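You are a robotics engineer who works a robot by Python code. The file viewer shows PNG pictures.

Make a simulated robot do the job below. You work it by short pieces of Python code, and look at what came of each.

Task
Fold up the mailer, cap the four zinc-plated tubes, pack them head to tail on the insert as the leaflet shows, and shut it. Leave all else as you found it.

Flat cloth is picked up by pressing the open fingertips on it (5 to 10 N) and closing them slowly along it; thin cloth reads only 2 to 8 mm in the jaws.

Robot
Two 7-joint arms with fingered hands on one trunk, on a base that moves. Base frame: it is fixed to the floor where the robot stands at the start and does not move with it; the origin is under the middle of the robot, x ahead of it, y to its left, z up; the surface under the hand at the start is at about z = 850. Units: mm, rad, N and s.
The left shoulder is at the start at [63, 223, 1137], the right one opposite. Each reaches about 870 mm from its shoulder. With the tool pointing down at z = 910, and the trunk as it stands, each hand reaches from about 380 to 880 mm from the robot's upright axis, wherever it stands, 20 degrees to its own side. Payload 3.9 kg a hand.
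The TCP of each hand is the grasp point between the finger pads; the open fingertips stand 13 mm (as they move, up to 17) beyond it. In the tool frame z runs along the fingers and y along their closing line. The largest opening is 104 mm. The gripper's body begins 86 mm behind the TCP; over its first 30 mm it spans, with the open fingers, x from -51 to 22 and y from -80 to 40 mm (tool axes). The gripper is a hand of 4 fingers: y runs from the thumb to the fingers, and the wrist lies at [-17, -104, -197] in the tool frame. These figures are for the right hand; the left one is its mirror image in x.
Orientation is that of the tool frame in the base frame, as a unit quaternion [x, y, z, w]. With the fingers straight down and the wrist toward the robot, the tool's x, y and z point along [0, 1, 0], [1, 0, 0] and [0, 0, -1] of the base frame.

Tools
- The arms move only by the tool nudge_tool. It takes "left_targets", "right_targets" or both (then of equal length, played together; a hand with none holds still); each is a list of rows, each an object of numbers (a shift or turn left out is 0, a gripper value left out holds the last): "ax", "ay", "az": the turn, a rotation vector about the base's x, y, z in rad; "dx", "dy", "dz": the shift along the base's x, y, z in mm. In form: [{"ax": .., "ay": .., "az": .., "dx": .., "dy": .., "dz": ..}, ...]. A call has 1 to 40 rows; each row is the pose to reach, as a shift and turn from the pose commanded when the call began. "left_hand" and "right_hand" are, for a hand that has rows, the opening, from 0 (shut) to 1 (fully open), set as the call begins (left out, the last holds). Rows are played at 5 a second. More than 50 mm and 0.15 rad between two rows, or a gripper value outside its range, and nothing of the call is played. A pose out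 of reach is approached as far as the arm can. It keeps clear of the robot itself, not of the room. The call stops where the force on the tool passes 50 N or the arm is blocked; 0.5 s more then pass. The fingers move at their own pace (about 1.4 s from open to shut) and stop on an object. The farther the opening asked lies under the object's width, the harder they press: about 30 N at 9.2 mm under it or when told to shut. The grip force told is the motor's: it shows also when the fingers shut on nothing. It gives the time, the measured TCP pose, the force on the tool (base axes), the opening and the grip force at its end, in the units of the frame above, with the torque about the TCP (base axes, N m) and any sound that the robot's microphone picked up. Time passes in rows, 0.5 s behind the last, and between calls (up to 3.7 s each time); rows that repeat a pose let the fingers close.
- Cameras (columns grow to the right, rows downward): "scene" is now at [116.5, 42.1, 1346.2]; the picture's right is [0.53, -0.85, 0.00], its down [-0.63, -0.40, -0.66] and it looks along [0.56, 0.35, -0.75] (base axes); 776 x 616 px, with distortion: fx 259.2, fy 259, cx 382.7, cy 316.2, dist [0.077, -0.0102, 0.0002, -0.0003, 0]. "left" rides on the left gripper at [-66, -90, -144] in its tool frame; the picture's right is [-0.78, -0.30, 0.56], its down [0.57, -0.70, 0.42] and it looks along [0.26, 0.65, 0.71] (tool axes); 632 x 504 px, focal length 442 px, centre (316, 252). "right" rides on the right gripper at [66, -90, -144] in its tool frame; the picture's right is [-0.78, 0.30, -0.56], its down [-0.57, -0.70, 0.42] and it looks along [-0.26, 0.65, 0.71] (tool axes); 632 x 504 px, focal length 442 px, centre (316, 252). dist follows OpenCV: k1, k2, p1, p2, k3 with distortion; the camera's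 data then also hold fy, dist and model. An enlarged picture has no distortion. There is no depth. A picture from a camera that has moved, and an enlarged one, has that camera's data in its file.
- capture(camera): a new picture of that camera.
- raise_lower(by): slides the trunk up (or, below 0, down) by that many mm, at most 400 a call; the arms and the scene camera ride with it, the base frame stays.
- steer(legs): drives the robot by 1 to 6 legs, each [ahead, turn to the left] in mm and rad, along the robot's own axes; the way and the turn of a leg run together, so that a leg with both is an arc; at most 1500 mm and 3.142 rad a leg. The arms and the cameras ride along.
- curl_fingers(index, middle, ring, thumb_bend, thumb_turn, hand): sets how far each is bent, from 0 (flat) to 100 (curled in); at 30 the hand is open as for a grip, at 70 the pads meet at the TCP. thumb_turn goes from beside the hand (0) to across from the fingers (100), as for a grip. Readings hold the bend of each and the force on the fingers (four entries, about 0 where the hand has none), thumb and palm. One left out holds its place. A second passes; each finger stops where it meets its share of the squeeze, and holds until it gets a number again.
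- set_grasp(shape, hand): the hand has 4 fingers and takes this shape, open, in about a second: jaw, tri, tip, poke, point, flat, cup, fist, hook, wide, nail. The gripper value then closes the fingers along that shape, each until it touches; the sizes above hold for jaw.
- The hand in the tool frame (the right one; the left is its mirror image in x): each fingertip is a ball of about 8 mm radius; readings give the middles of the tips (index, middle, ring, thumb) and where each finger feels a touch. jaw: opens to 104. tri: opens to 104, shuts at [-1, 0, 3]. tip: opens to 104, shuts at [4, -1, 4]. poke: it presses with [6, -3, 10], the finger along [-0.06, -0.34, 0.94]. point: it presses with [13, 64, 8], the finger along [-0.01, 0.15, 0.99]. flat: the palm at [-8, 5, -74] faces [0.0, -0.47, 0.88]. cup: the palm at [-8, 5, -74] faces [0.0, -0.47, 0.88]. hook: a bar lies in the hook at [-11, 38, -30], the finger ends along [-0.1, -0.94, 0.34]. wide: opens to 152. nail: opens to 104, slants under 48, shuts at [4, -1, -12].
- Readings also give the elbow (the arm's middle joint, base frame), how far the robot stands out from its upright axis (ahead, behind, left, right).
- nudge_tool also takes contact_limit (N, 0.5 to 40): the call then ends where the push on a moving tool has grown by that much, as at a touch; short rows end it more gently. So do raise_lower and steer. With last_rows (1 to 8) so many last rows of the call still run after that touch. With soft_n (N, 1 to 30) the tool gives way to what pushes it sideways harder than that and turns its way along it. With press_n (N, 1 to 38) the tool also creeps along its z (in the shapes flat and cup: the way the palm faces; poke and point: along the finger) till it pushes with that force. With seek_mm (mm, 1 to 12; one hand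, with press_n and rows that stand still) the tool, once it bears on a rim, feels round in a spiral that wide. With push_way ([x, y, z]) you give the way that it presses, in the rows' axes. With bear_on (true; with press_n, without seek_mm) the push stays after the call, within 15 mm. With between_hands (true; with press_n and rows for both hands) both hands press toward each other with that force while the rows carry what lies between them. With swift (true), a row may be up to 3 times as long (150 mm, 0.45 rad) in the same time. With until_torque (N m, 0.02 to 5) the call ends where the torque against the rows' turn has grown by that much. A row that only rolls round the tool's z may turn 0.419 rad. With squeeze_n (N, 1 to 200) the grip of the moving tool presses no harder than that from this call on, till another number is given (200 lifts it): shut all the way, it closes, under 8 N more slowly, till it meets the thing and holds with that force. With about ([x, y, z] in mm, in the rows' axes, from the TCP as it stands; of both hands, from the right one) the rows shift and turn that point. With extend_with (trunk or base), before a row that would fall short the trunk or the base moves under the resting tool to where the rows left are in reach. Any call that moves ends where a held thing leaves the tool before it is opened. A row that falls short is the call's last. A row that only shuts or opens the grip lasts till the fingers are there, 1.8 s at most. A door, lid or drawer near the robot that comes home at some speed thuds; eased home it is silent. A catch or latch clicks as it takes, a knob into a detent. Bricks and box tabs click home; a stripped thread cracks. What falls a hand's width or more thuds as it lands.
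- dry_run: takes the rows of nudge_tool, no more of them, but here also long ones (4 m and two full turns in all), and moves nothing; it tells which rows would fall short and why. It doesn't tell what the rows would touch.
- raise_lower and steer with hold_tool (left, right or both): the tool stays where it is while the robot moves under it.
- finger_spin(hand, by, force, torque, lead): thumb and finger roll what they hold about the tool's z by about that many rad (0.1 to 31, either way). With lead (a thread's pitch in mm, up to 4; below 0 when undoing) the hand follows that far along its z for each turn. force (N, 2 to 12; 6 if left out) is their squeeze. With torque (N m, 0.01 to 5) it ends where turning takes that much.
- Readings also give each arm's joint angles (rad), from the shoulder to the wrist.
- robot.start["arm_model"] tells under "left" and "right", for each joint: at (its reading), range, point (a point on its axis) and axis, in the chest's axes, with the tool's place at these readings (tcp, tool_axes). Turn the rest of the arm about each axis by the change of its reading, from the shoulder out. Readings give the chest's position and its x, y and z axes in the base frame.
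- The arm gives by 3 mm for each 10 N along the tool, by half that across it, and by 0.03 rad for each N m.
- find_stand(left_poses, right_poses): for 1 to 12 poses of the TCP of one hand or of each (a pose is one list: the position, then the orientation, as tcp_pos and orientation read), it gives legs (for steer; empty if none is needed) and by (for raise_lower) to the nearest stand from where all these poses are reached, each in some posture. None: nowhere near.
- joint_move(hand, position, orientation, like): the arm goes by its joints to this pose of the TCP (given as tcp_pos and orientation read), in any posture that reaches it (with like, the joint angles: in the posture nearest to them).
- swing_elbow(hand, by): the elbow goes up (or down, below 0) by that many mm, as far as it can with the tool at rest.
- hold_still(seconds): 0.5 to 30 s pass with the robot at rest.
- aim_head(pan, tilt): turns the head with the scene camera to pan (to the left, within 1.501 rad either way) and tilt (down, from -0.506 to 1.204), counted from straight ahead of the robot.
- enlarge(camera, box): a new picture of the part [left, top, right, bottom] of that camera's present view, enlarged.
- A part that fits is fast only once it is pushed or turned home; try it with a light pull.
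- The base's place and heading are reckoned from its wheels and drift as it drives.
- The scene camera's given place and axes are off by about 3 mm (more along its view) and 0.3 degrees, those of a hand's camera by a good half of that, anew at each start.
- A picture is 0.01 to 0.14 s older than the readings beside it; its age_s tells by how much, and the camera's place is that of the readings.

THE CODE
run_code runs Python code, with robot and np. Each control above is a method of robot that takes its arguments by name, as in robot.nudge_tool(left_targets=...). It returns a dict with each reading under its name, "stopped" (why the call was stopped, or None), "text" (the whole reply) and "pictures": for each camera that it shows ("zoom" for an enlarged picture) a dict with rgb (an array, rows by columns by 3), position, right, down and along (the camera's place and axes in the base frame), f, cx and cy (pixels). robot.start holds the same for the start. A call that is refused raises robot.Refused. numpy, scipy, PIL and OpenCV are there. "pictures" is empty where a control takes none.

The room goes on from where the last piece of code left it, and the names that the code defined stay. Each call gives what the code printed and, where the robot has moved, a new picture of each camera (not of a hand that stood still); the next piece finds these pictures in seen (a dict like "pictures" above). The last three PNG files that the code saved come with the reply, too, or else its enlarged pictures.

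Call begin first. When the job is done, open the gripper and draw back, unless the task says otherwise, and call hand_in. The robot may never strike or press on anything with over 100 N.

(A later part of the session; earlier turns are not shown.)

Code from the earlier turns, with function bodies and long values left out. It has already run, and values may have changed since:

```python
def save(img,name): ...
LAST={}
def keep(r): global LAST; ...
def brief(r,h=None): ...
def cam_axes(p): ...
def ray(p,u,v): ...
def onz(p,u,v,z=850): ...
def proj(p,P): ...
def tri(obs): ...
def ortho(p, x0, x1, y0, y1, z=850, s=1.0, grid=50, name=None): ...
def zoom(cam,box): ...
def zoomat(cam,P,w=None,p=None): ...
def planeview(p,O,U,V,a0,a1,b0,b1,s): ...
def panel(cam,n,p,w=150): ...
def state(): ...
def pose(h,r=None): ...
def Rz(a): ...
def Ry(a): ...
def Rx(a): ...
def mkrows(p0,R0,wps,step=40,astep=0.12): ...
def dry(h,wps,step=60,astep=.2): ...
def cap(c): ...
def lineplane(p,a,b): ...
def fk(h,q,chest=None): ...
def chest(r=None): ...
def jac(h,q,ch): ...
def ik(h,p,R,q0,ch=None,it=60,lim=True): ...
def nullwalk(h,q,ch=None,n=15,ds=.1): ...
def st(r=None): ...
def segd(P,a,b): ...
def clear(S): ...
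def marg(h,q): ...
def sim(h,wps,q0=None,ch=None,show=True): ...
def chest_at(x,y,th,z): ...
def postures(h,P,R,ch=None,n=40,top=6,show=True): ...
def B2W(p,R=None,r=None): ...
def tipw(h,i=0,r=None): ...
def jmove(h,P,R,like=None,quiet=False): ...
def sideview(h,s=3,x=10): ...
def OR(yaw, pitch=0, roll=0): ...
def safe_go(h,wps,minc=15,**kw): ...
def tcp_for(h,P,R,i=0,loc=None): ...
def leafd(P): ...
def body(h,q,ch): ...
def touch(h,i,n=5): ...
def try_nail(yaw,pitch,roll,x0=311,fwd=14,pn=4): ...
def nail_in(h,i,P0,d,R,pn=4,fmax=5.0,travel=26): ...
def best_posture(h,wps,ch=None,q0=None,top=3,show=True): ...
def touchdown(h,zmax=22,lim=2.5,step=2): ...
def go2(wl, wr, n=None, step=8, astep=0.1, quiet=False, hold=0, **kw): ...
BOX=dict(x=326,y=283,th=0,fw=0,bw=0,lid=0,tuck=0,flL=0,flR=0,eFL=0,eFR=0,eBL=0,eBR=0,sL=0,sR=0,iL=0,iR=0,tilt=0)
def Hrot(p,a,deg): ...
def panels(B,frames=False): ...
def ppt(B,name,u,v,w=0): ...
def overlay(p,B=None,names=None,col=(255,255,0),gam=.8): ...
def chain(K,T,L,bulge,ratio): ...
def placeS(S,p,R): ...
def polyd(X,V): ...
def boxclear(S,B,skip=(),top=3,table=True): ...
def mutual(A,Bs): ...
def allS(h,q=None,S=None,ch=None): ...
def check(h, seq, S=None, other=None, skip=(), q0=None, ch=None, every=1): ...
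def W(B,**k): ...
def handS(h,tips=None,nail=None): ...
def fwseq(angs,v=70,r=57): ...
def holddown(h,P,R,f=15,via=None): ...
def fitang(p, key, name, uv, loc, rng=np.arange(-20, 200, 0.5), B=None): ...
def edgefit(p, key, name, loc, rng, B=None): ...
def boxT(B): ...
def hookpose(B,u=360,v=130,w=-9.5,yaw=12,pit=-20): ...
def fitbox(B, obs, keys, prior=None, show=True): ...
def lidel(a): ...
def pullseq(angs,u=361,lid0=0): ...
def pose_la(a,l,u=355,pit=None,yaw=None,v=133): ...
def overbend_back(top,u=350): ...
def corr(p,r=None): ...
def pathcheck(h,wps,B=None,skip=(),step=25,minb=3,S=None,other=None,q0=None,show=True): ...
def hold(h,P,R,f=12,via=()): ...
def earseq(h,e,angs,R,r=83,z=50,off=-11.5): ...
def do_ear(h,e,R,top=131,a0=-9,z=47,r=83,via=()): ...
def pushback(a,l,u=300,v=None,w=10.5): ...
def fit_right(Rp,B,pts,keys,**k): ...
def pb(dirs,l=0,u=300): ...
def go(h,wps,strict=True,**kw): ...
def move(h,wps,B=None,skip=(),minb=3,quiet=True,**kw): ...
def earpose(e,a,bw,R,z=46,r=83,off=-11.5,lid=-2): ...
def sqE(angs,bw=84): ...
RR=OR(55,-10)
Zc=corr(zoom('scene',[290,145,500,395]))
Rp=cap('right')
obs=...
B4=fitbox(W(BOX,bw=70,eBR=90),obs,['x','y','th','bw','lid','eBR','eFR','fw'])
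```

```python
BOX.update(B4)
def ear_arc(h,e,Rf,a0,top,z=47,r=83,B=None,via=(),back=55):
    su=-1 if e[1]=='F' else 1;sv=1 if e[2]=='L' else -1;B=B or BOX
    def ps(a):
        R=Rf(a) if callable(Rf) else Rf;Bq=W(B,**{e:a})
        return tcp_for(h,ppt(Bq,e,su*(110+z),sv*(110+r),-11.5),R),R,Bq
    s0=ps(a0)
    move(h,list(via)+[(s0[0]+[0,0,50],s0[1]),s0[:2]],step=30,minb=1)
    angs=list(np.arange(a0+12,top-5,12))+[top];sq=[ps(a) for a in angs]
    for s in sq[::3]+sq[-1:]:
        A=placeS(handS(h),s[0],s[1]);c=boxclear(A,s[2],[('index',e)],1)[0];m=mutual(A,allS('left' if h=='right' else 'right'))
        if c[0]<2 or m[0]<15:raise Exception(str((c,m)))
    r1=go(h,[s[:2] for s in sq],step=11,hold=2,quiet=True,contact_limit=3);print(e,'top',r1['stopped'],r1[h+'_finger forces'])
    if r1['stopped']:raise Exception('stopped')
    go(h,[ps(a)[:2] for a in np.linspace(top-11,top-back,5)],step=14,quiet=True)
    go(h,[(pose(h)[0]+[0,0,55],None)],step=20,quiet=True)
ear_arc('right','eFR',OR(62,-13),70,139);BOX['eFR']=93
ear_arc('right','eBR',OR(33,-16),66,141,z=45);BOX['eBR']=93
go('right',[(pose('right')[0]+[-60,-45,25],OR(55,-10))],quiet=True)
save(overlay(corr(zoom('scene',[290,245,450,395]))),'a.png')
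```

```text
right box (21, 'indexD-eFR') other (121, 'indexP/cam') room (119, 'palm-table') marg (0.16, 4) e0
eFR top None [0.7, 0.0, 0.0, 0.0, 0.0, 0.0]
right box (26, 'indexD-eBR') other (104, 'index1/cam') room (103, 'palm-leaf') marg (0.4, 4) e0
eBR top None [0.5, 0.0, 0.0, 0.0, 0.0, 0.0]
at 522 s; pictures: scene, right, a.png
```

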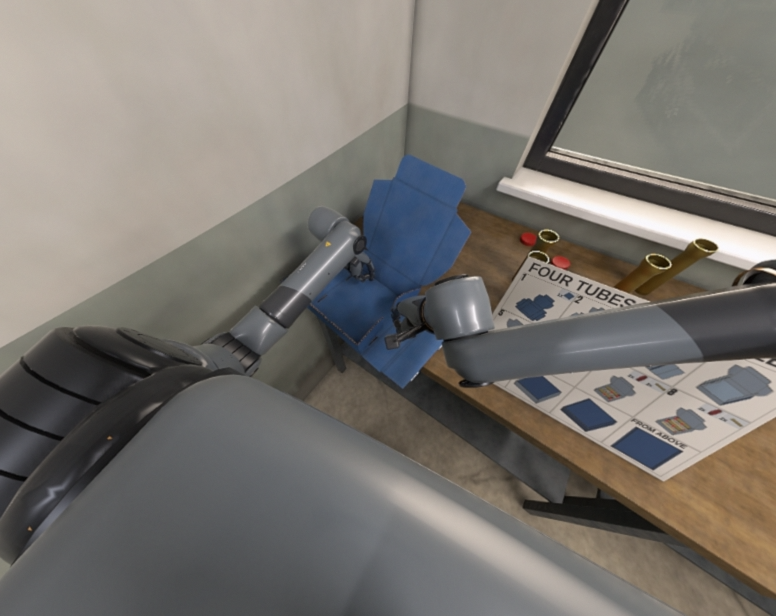

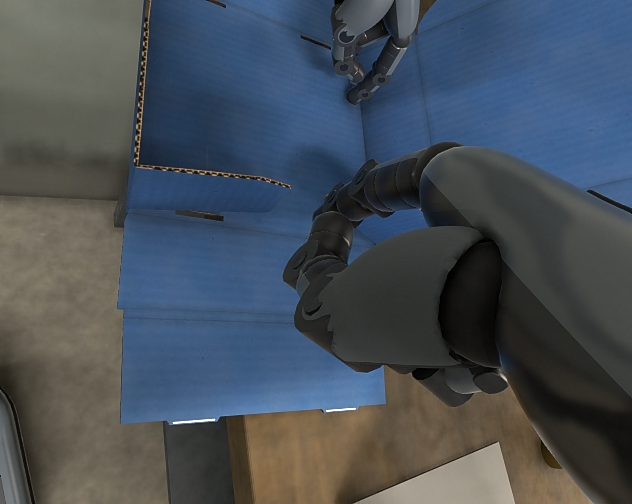

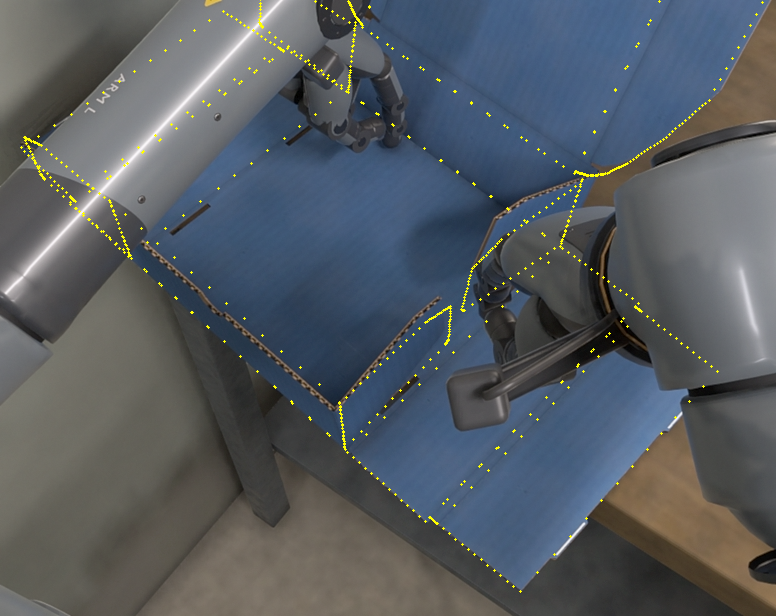

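```python
BOX.update(bw=72,lid=-15,eFR=97,eBR=95,fw=88)
go('left',[(pose('left')[0]+[-3,0,8],None)],step=4,quiet=True)
RLh=OR(-5,-5);Ph=ppt(BOX,'base',10,42,0);Pt=tcp_for('left',(Ph[0],Ph[1],871),RLh)
move('left',[(Pt+[0,0,5],RLh),(Pt,RLh)],step=25,minb=1)
touchdown('left',lim=3,step=3)
r=go('left',[(None,None)],hold=8,press_n=18,bear_on=True,quiet=True);print(tipw('left').round(1),r['left_ft_force'])
move('right',[((260,40,1010),OR(80,0))])
def thumb_L(h):
    keep(robot.set_grasp(shape='nail',hand=h));go(h,[(None,None)],hand=0.35,hold=6,quiet=True)
    keep(robot.curl_fingers(index=100,middle=100,ring=100,hand=h));keep(robot.curl_fingers(index=100,middle=100,ring=100,hand=h));print(LAST[h+'_fingertips'])
thumb_L('right')
def sidepose(s,i,u=-88,r=55,w=-11,yaw=85,pit=None,idx=3,h='right',n='R'):
    B=W(BOX,**{'s'+n:s,'i'+n:i});sv=1 if n=='L' else -1
    pit=float(np.interp(s+i,[0,90,180],[22,5,-10])) if pit is None else pit;R=OR(yaw,pit)
    return tcp_for(h,ppt(B,'i'+n,u,sv*(187.5+r),w),R,idx),R,B
pre=[sidepose(0,0,r=90,w=60),sidepose(0,0,r=86,w=-16),sidepose(0,0,r=56,w=-15)]
c=pathcheck('right',[s[:2] for s in pre],minb=1)
sq=[sidepose(s,i,u=float(np.interp(s,[20,90],[-88,-50]))) for s,i in((0,0),(8,10),(20,24),(40,26),(60,26),(80,26),(90,30),(90,50),(90,70),(90,90))]
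check('right',sq,q0=c['q'],skip=[('thumbT','iR')]);
```

```text
left box (4, 'indexT-base') other (124, 'cam/indexP') room (86, 'palm-table') marg (0.43, 4) e0
[342.2 330.7 857.9] [-5.9, 0.3, 17.0]
right box (99, 'indexT-eFR') other (153, 'indexD/cam') room (168, 'palm-leaf') marg (0.1, 4) e0
[[8.3, -6.4, -54.9], [-10.0, -6.9, -56.0], [-29.9, -10.1, -61.1], [1.0, -26.7, -13.1]]
right box (3, 'thumb3-iR') other (193, 'indexK/cam') room (48, 'palm-table') marg (0.12, 4) e0
0 [225  85 838] e0 (51, 'palm-table') (0.68, 4) [(-1, 'thumb3-iR'), (19, 'middleP-tR'), (23, 'middleP-sR')] (191, 'indexK/cam')
1 [225  85 865] e0 (76, 'palm-table') (0.57, 4) [(2, 'thumb3-iR'), (32, 'middleP-tR'), (36, 'middleP-sR')] (177, 'indexK/cam')
2 [226  97 902] e0 (112, 'palm-table') (0.45, 4) [(6, 'thumb3-iR'), (47, 'thumbT-tR'), (53, 'middleP-sR')] (151, 'indexK/cam')
3 [239 124 937] e0 (145, 'palm-table') (0.43, 4) [(9, 'middleD-iR'), (47, 'thumbT-tR'), (53, 'thumbT-sR')] (119, 'indexK/cam')
4 [253 160 960] e0 (167, 'palm-table') (0.5, 4) [(9, 'middleD-iR'), (47, 'thumbT-tR'), (53, 'thumbT-sR')] (88, 'indexK/cam')
5 [267 202 969] e0 (176, 'palm-table') (0.62, 3) [(11, 'middleD-iR'), (47, 'thumbT-tR'), (53, 'thumbT-sR')] (60, 'index1/cam')
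6 [275 228 966] e0 (174, 'palm-table') (0.58, 3) [(13, 'thumb3-iR'), (47, 'thumbT-tR'), (53, 'thumbT-sR')] (49, 'index1/cam')
7 [276 245 955] e0 (163, 'palm-table') (0.51, 3) [(13, 'thumb3-iR'), (47, 'thumbT-tR'), (53, 'thumbT-eFR')] (42, 'indexK/cam')
8 [277 258 938] e0 (147, 'palm-table') (0.37, 2) [(12, 'thumb3-iR'), (43, 'thumbD-tR'), (49, 'thumbD-sR')] (31, 'index1/palm')
9 [278 265 918] e0 (127, 'palm-table') (0.29, 2) [(10, 'thumb3-iR'), (36, 'thumbD-tR'), (39, 'thumbD-eFR')] (13, 'indexK/palm')
at 536 s; pictures: scene, right, left
```

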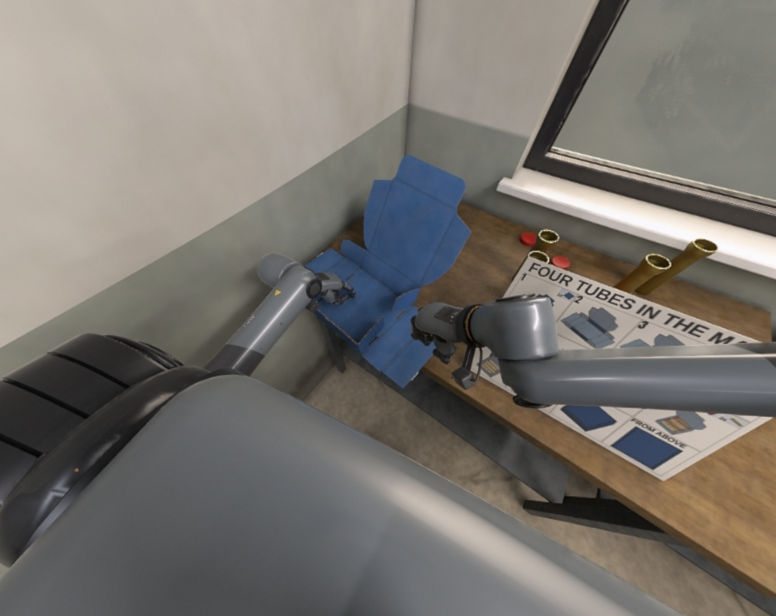

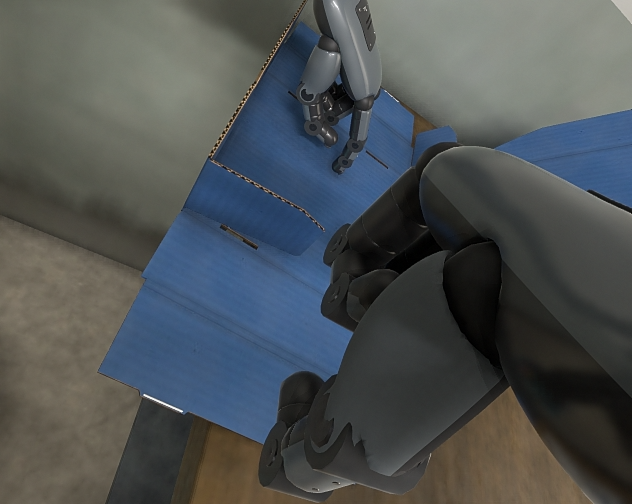

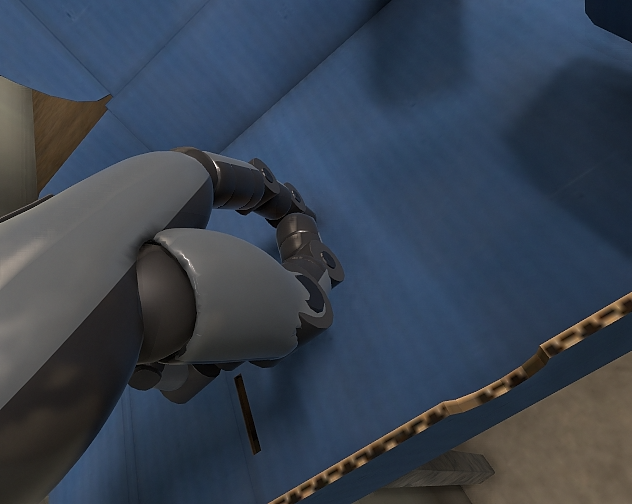

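```python
move('right',[s[:2] for s in pre[:2]],step=25,minb=1)
r=go('right',[pre[2][:2]],step=5,contact_limit=3,quiet=True);print(r['stopped'])
def sq_(L):return [sidepose(s,i,r=54,u=float(np.interp(s,[20,90],[-88,-60])),pit=float(np.interp(s+i,[0,90,160],[22,10,3]))) for s,i in L]
for L in([(0,0),(6,7)],[(13,15),(20,22)],[(30,25),(42,26)]):
    sq=sq_(L);r=go('right',[s[:2] for s in sq],step=9,hold=2,quiet=True);print(L[-1],r['right_mean force'],r['right_finger forces'])
save(overlay(cap('right'),sq[-1][2]),'a.png');save(overlay(corr(zoom('scene',[290,245,450,395])),sq[-1][2]),'b.png')
```

```text
right box (7, 'ringP-iR') other (200, 'indexK/cam') room (49, 'palm-table') marg (0.12, 4) e0
None
(6, 7) [0.02, -0.02, -0.71] [0.1, 0.0, 0.0, 0.0, 0.7, 0.1]
(20, 22) [-0.28, -0.21, -1.63] [0.0, 0.0, 0.0, 0.0, 1.5, 0.0]
(42, 26) [-0.97, -0.75, -1.71] [0.0, 0.0, 0.0, 0.1, 1.4, 0.0]
at 546 s; pictures: scene, right, left, a.png, b.png
```

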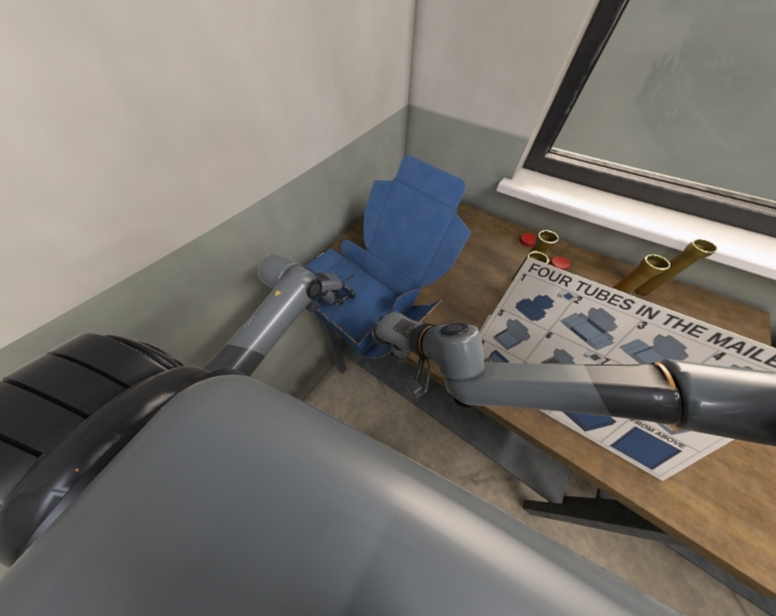

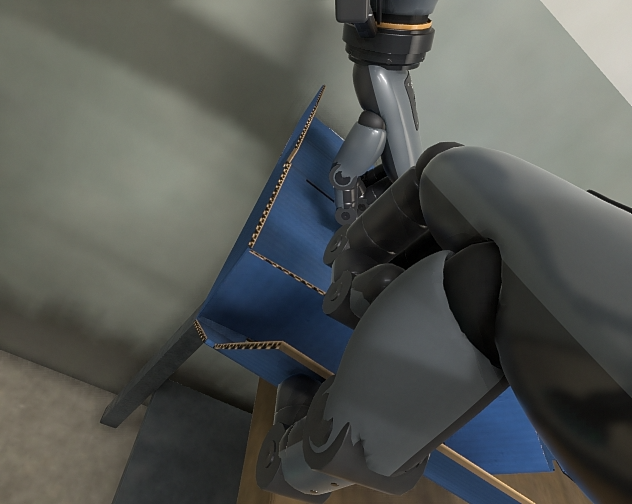

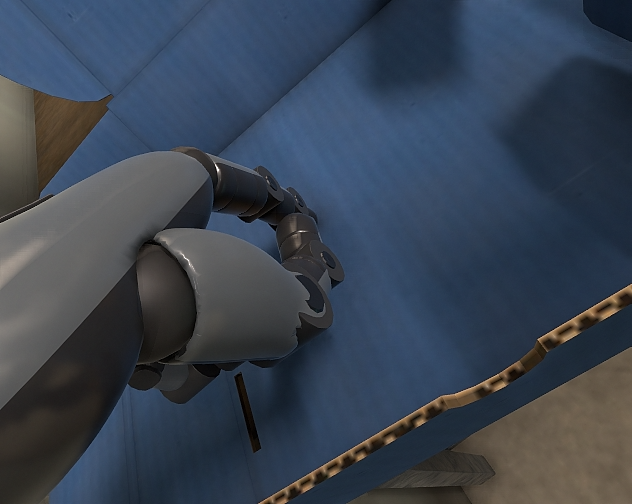

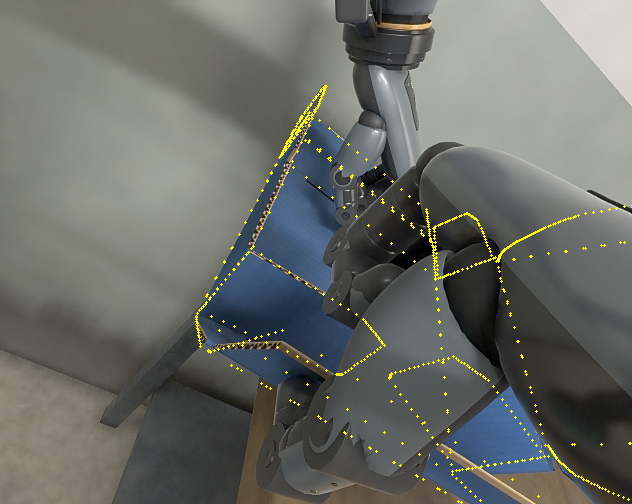

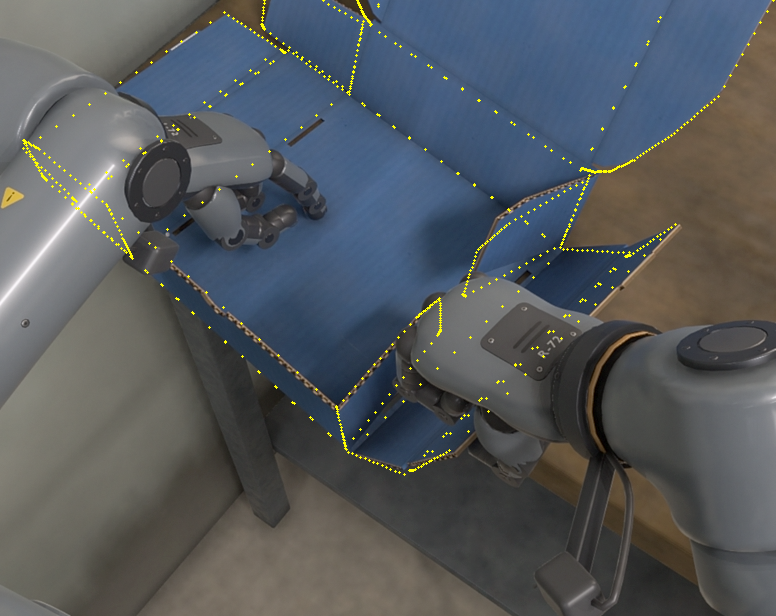

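```python
for L in([(55,26),(68,26)],[(80,26),(89,28)],[(90,42),(90,55)]):
    sq=sq_(L);r=go('right',[s[:2] for s in sq],step=9,hold=2,quiet=True,contact_limit=8);print(L[-1],r['stopped'],r['right_mean force'],r['right_finger forces'])
    if r['stopped']:break
save(overlay(corr(zoom('scene',[290,225,460,395])),sq[-1][2]),'b.png')
```

```text
(68, 26) None [-0.74, -1.15, -0.71] [0.1, 0.1, 0.1, 0.0, 1.0, 0.0]
(89, 28) None [-0.26, -2.24, -0.11] [0.0, 0.1, 0.0, 0.0, 1.9, 0.1]
(90, 55) None [-0.48, -2.56, 1.31] [0.0, 0.0, 0.0, 0.1, 2.6, 0.0]
at 554 s; pictures: scene, right, b.png
```

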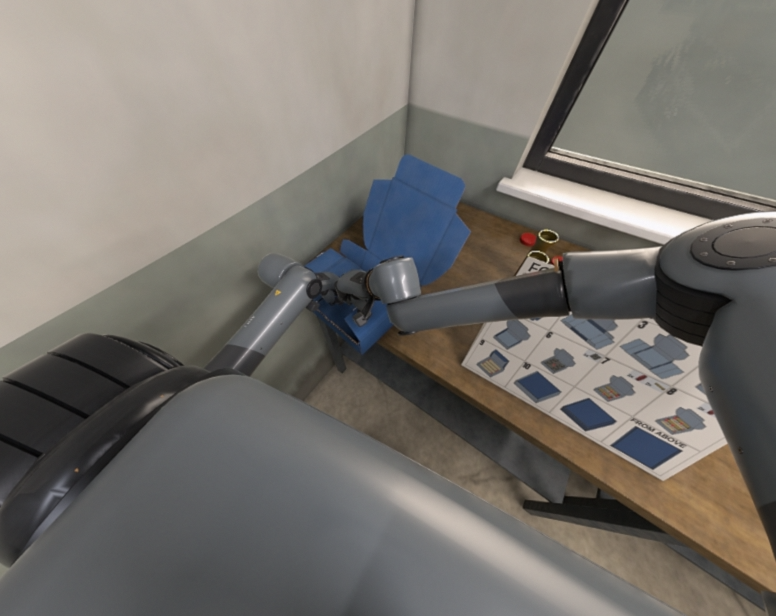

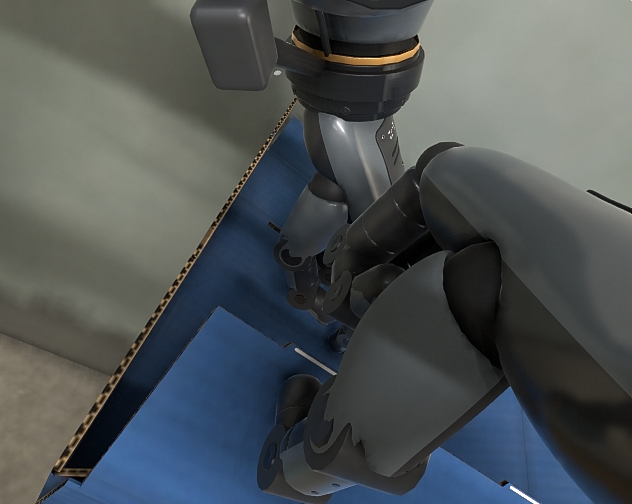

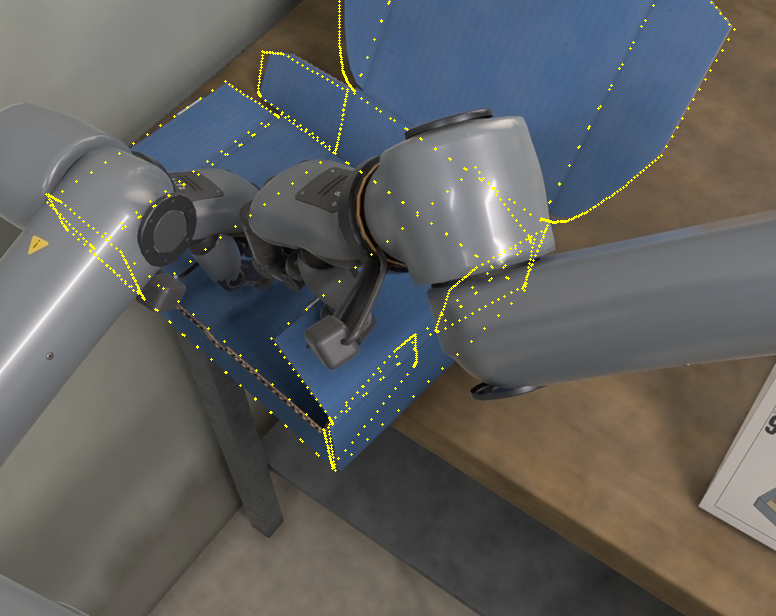

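```python
sq=sq_([(90,40),(86,26),(74,20),(62,14),(50,10),(40,6)])
r=go('right',[s[:2] for s in sq],step=12,hold=1,quiet=True);print(r['right_finger forces'])
r=go('right',[(pose('right')[0]+[0,-25,0],None),(pose('right')[0]+[-10,-45,60],None)],step=15,quiet=True)
Zc=corr(zoom('scene',[290,225,460,395]));save(Zc['rgb'],'b.png')
```

```text
[0.0, 0.4, 0.1, 0.1, 0.0, 0.1]
at 560 s; pictures: scene, right, left, b.png
```

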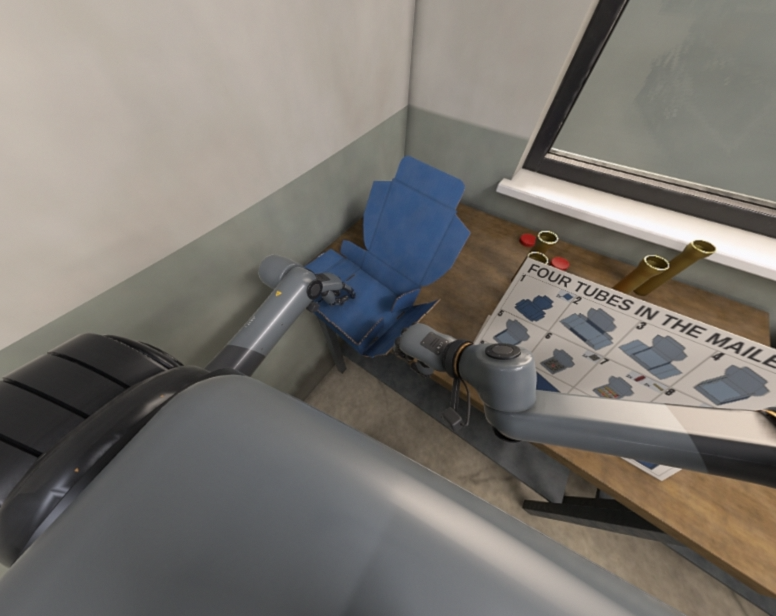

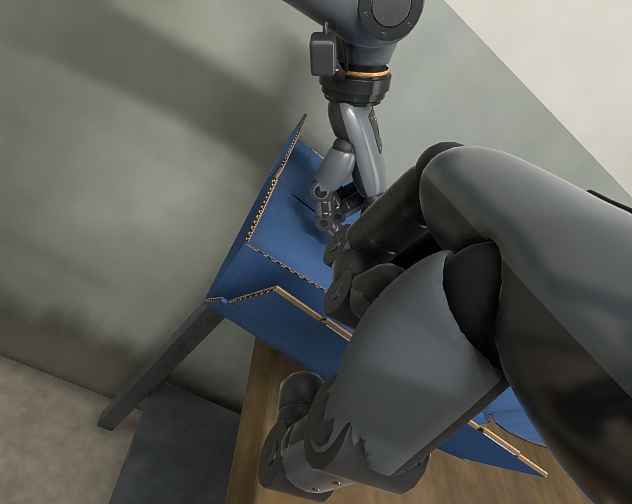

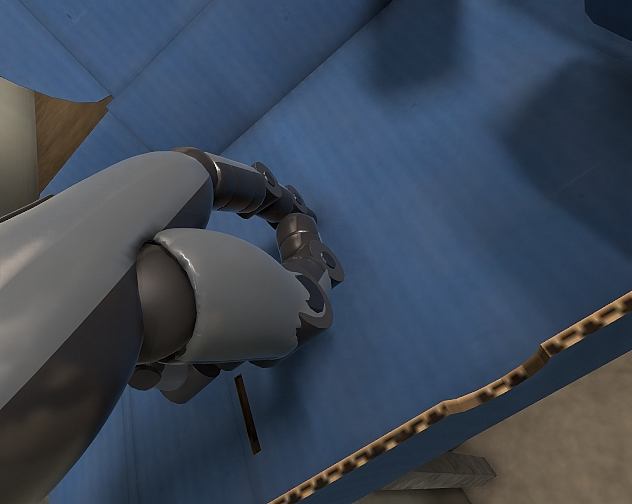

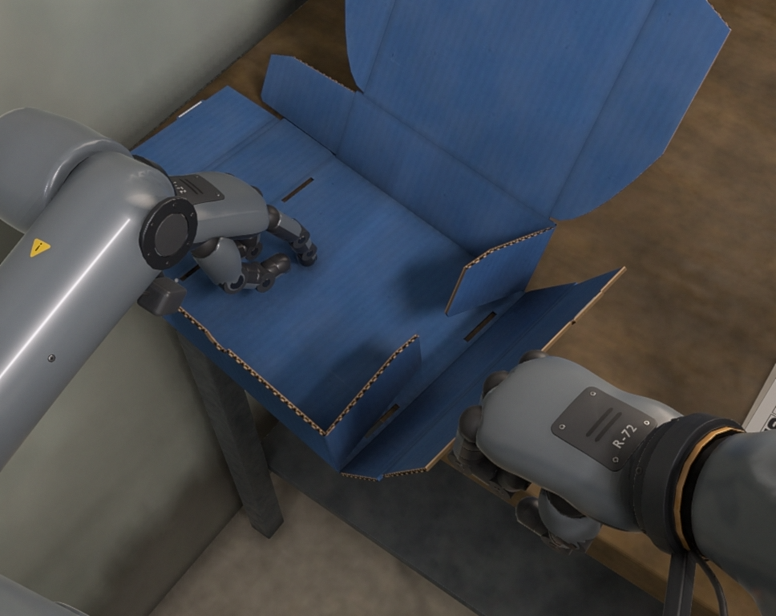

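```python
Rp=seen['right']
obs=[(Zc,'eBR',(175,-110,0),(554,226)),(Zc,'eBR',(169,-190,0),(467,263)),(Zc,'eBR',(158,-215.5,0),(446,313)),(Zc,'flR',(365,-161,1.5),(730,30)),(Zc,'eFR',(-158,-215.5,0),(418,337)),(Zc,'fw',(-177,-110,0),(324,433)),(Zc,'iR',(103,-253.5,0),(626,268)),(Zc,'iR',(-103,-253.5,0),(427,469)),(Zc,'sR',(-110,-181.5,0),(379,478)),(Rp,'iR',(-103,-253.5,0),(277,288)),(Rp,'iR',(103,-253.5,0),(547,474)),(Rp,'sR',(-110,-181.5,0),(221,298))]
B4=fitbox(W(BOX,sR=50,iR=12),obs,['x','y','th','bw','lid','eBR','eFR','fw','sR','iR'])
move('right',[(pose('right')[0]+[0,-10,40],None)],B=B4)
keep(robot.set_grasp(shape='jaw',hand='right'));go('right',[(None,None)],hand=1.0,hold=5,quiet=True);print(LAST['right_fingertips'])
def rollpose(s,i,r=49,w=-10.5,u=-20,B0=None):
    B=W(B0 or BOX,sR=s,iR=i);R=OR(90+B['th'],float(np.interp(s+i,[60,120,180,230,270],[36,25,5,-15,-26])))
    return tcp_for('right',ppt(B,'iR',u,-(187.5+r),w),R,0),R,B
RLh=OR(-28,-5);Ph=ppt(BOX,'base',10,45,0);Pt=tcp_for('left',(Ph[0],Ph[1],859),RLh)
c=pathcheck('left',[(Pt,RLh)],skip=[('index','*')]);othL=allS('left',c['q'])
B5=W(B4,bw=88,eBR=90,eFR=90)
pre=[rollpose(B4['sR'],B4['iR'],r=80,w=-35,B0=B4),rollpose(B4['sR'],B4['iR'],w=-20,B0=B4)]
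c=pathcheck('right',[s[:2] for s in pre],B=B4,other=othL)
check('right',[rollpose(s,i,B0=B5) for s,i in((55,14),(75,24),(90,35),(90,60),(90,90),(90,120),(90,150),(90,165),(90,180))],q0=c['q'],other=othL,skip=[('indexT','iR'),('middleT','iR'),('ringT','iR')]);
```

```text
{'x': 331.0, 'y': 289.3, 'th': -4.4, 'bw': 76.3, 'lid': -18.6, 'eBR': 95.7, 'eFR': 95.3, 'fw': 85.0, 'sR': 50.8, 'iR': 8.6} res [-4.2  2.4  2.6  5.9 -0.3 -6.3 -0.   1.3  0.6 -0.9 -0.   0.1  1.1 -0.4
  1.1 -0.6  0.3  0.1 -0.7 -0.4 -0.6 -0.4  1.2  0.6]
right box (69, 'middleP-iR') other (189, 'indexP/cam') room (192, 'palm-leaf') marg (0.06, 4) e0
[[12.5, 55.0, 4.1], [-11.2, 59.8, 4.1], [-34.8, 59.9, -0.6], [0.3, -60.1, 1.2]]
left box (27, 'thumb1-fw') other (161, 'cam/indexT') room (71, 'palm-table') marg (0.51, 4) e0
right box (4, 'middleD-iR') other (218, 'indexT/cam') room (67, 'palm-leaf') marg (0.12, 4) e0
0 [306  61 927] e0 (74, 'palm-leaf') (0.63, 4) [(-3, 'middleD-iR'), (35, 'thumbT-TABLE'), (41, 'indexT-tR')] (217, 'middleT/indexP')
1 [309 107 951] e0 (84, 'palm-leaf') (0.61, 4) [(4, 'middleD-iR'), (41, 'indexT-tR'), (47, 'indexT-sR')] (173, 'middleT/indexK')
2 [313 147 954] e0 (108, 'flange-leaf') (0.67, 4) [(10, 'middleD-iR'), (41, 'indexT-tR'), (47, 'indexT-sR')] (131, 'middleT/indexK')
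3 [314 164 949] e0 (117, 'wrist-leaf') (0.67, 3) [(14, 'middleD-iR'), (41, 'indexT-tR'), (47, 'indexT-sR')] (110, 'middleT/indexK')
4 [315 176 934] e0 (130, 'wrist-leaf') (0.48, 3) [(15, 'indexD-iR'), (41, 'indexT-tR'), (46, 'indexT-eFR')] (92, 'middleT/index1')
5 [315 177 918] e0 (128, 'palm-table') (0.25, 3) [(14, 'indexD-iR'), (38, 'indexD-tR'), (41, 'indexT-eFR')] (83, 'middleD/indexP')
6 [314 166 905] e0 (113, 'palm-table') (0.03, 3) [(11, 'indexD-iR'), (23, 'middleT-base'), (25, 'middleT-TABLE')] (89, 'middleP/indexP')
7 [313 157 900] e0 (107, 'palm-table') (0.0, 3) [(9, 'indexD-iR'), (14, 'middleT-base'), (17, 'indexT-eFR')] (95, 'middleP/indexP')
8 [313 147 899] e0 (103, 'palm-table') (0.0, 3) [(5, 'indexT-eFR'), (6, 'indexD-iR'), (7, 'indexT-sR')] (104, 'middleP/indexP')
at 564 s; pictures: scene, right
```

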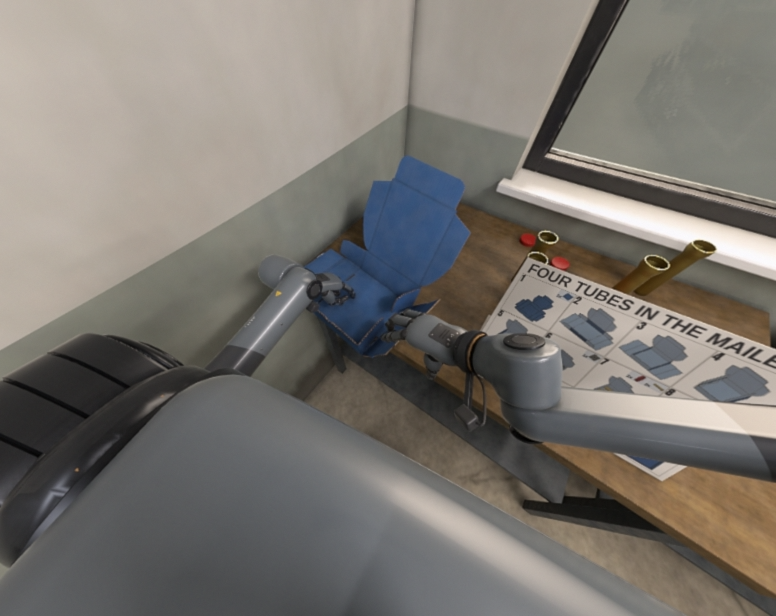

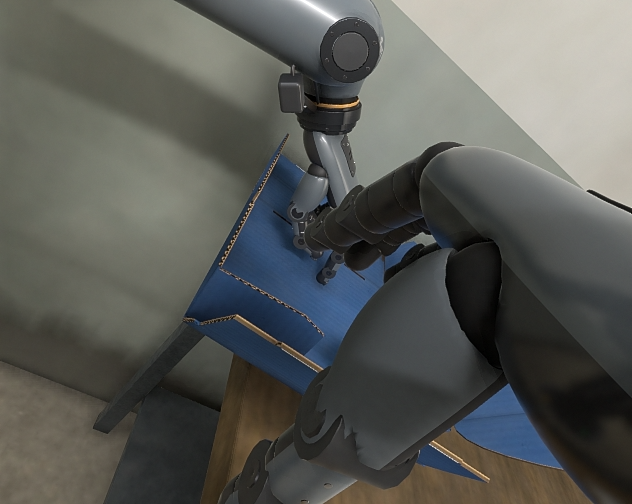

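```python
BOX.update(B4)
go('left',[(pose('left')[0]+[0,0,10],None)],step=4,quiet=True)
Pt=tcp_for('left',(Ph[0],Ph[1],869),RLh)
move('left',[(Pt,RLh)],minb=1)
touchdown('left',lim=3,step=3)
r=go('left',[(None,None)],hold=8,press_n=18,bear_on=True,quiet=True);print(tipw('left').round(1),r['left_ft_force'])
st();print(LAST['right_fingertips'])
def rollpose(s,i,r=49,w=-10.5,u=3,B0=None):
    B=W(B0 or BOX,sR=s,iR=i);R=OR(90+B['th'],float(np.interp(s+i,[60,120,180,230,270],[38,25,5,-13,-22])))
    return tcp_for('right',ppt(B,'iR',u,-(187.5+r),w),R,1),R,B
path=[rollpose(B4['sR'],B4['iR'],r=80,w=-35)[:2]]+[rollpose(s,i)[:2] for s,i in((55,14),(75,24),(90,35),(90,60),(90,90),(90,120),(90,150),(90,180))]
for k,q,el in nullwalk('right',LAST['right_joint angles'],n=16)[::3]:
    print(k,q,el,sim('right',path,q0=q,show=False)[1:])
```

```text
left box (3, 'indexT-base') other (160, 'cam/indexT') room (76, 'palm-table') marg (0.51, 4) e0
[341.1 331.4 858.8] [-5.7, 2.1, 16.4]
base [-80.4, -84.0, 0.215] chest [-84.0, -85.4, 1297.2] out [526.0, 235.0, 484.0, 486.0] elb [-112.9, 314.9, 1062.5] [309.0, -415.7, 1289.8] 
 qL [-0.143, 0.637, 0.051, 1.866, 0.995, -1.225, -0.653] 
 qR [1.278, 1.049, -1.841, 2.449, 0.063, -0.496, 1.21]
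[[12.1, 56.9, 3.3], [-11.2, 59.8, 4.1], [-34.8, 59.9, -0.6], [0.3, -60.1, 1.2]]
-16 [ 1.89  0.86 -2.31  2.3  -0.69 -0.4   2.35] [ 317. -331. 1422.] (np.float64(29.771800933790974), (64, 'palm-leaf'), (0.0, 3))
-13 [ 1.78  0.92 -2.24  2.32 -0.55 -0.39  2.13] [ 320. -353. 1398.] (np.float64(0.16923852413773674), (71, 'palm-leaf'), (0.2, 7))
-10 [ 1.68  0.96 -2.17  2.35 -0.41 -0.39  1.9 ] [ 320. -371. 1375.] (np.float64(0.11881893652454065), (71, 'palm-leaf'), (0.19, 3))
-7 [ 1.57  1.   -2.09  2.38 -0.26 -0.41  1.69] [ 318. -387. 1351.] (np.float64(0.19656310830910625), (71, 'palm-leaf'), (0.09, 3))
-4 [ 1.45  1.03 -1.99  2.41 -0.12 -0.44  1.48] [ 314. -401. 1327.] (np.float64(0.19284023652812657), (71, 'palm-leaf'), (0.03, 3))
-1 [ 1.32  1.05 -1.88  2.44  0.02 -0.48  1.27] [ 308. -414. 1302.] (np.float64(0.14811082556291638), (71, 'palm-leaf'), (0.0, 3))
3 [ 1.14  1.05 -1.71  2.47  0.19 -0.55  1.02] [ 296. -429. 1264.] (np.float64(0.18883254747448663), (71, 'palm-leaf'), (0.0, 3))
6 [ 0.98  1.04 -1.57  2.49  0.29 -0.62  0.85] [ 283. -438. 1233.] (np.float64(0.17465041091686795), (71, 'palm-leaf'), (0.09, 4))
9 [ 0.82  1.   -1.43  2.5   0.38 -0.69  0.68] [ 265. -444. 1200.] (np.float64(0.16925665903718873), (71, 'palm-leaf'), (0.07, 4))
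12 [ 0.66  0.94 -1.28  2.51  0.46 -0.78  0.52] [ 243. -445. 1164.] (np.float64(0.1191051895289317), (71, 'palm-leaf'), (0.05, 4))
15 [ 0.5   0.85 -1.15  2.51  0.51 -0.88  0.36] [ 215. -441. 1126.] (np.float64(0.19422608280360043), (71, 'palm-leaf'), (0.05, 4))
at 575 s; pictures: scene, left
```

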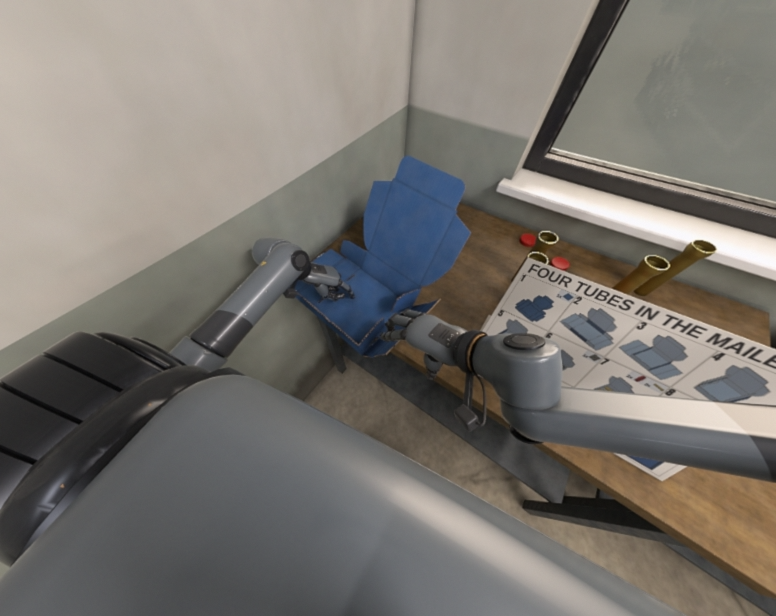

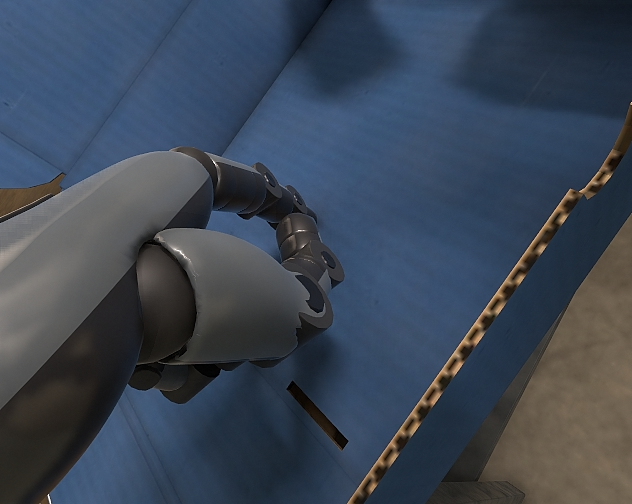

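```python
move('right',[rollpose(B4['sR'],B4['iR'],r=85,w=-38)[:2]],minb=1)
keep(robot.swing_elbow(hand='right',by=-70));st()
print(sim('right',path,show=False)[1:])
move('right',[rollpose(B4['sR'],B4['iR'],w=-20)[:2]],minb=1,step=12)
def roll(L,lim=12,**k):
    sq=[rollpose(s,i,**k) for s,i in L]
    r=go('right',[s[:2] for s in sq],step=8,hold=2,quiet=True,contact_limit=lim);print(L[-1],r['stopped'],r.get('right_mean force'),r['right_finger forces'],[k for k in r if k not in robot.start and 'mean' not in k and 'allow' not in k])
    if r['stopped']:raise Exception('stopped')
    return sq[-1][2]
roll([(55,13),(66,19),(77,25)]);roll([(86,30),(90,42),(90,55)]);Bq=roll([(90,68),(90,80),(90,92)])
save(overlay(corr(zoom('scene',[290,145,500,395])),Bq),'b.png')
```

```text
right box (23, 'middleT-iR') other (220, 'indexT/cam') room (79, 'palm-leaf') marg (0.12, 4) e0
base [-80.4, -83.9, 0.215] chest [-83.9, -85.5, 1296.8] out [526.0, 235.0, 484.0, 472.0] elb [-110.4, 316.4, 1065.4] [73.7, -450.6, 1060.0] 
 qL [-0.145, 0.635, 0.051, 1.868, 0.995, -1.222, -0.653] 
 qR [-0.073, 0.677, -0.621, 1.82, -1.218, 0.627, 1.559]
(np.float64(0.15474629834838993), (71, 'palm-leaf'), (0.01, 7))
right box (9, 'middleD-iR') other (234, 'middleT/indexP') room (65, 'palm-leaf') marg (0.75, 4) e0
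(77, 25) None [0.09, -0.12, 0.07] [0.0, 0.5, 0.0, 0.0, 0.0, 0.1] ['left_still pressing with', 'left_touch', 'right_touch', 'stops so far']
(90, 55) None [-0.3, -3.32, 1.91] [0.0, 3.5, 0.1, 0.0, 0.1, 0.0] ['left_still pressing with', 'left_touch', 'right_touch', 'stops so far']
(90, 92) None [-0.44, -2.03, 4.28] [0.0, 4.3, 0.1, 0.1, 0.1, 0.1] ['left_still pressing with', 'left_touch', 'right_touch', 'stops so far']
at 594 s; pictures: scene, right, left, b.png
```

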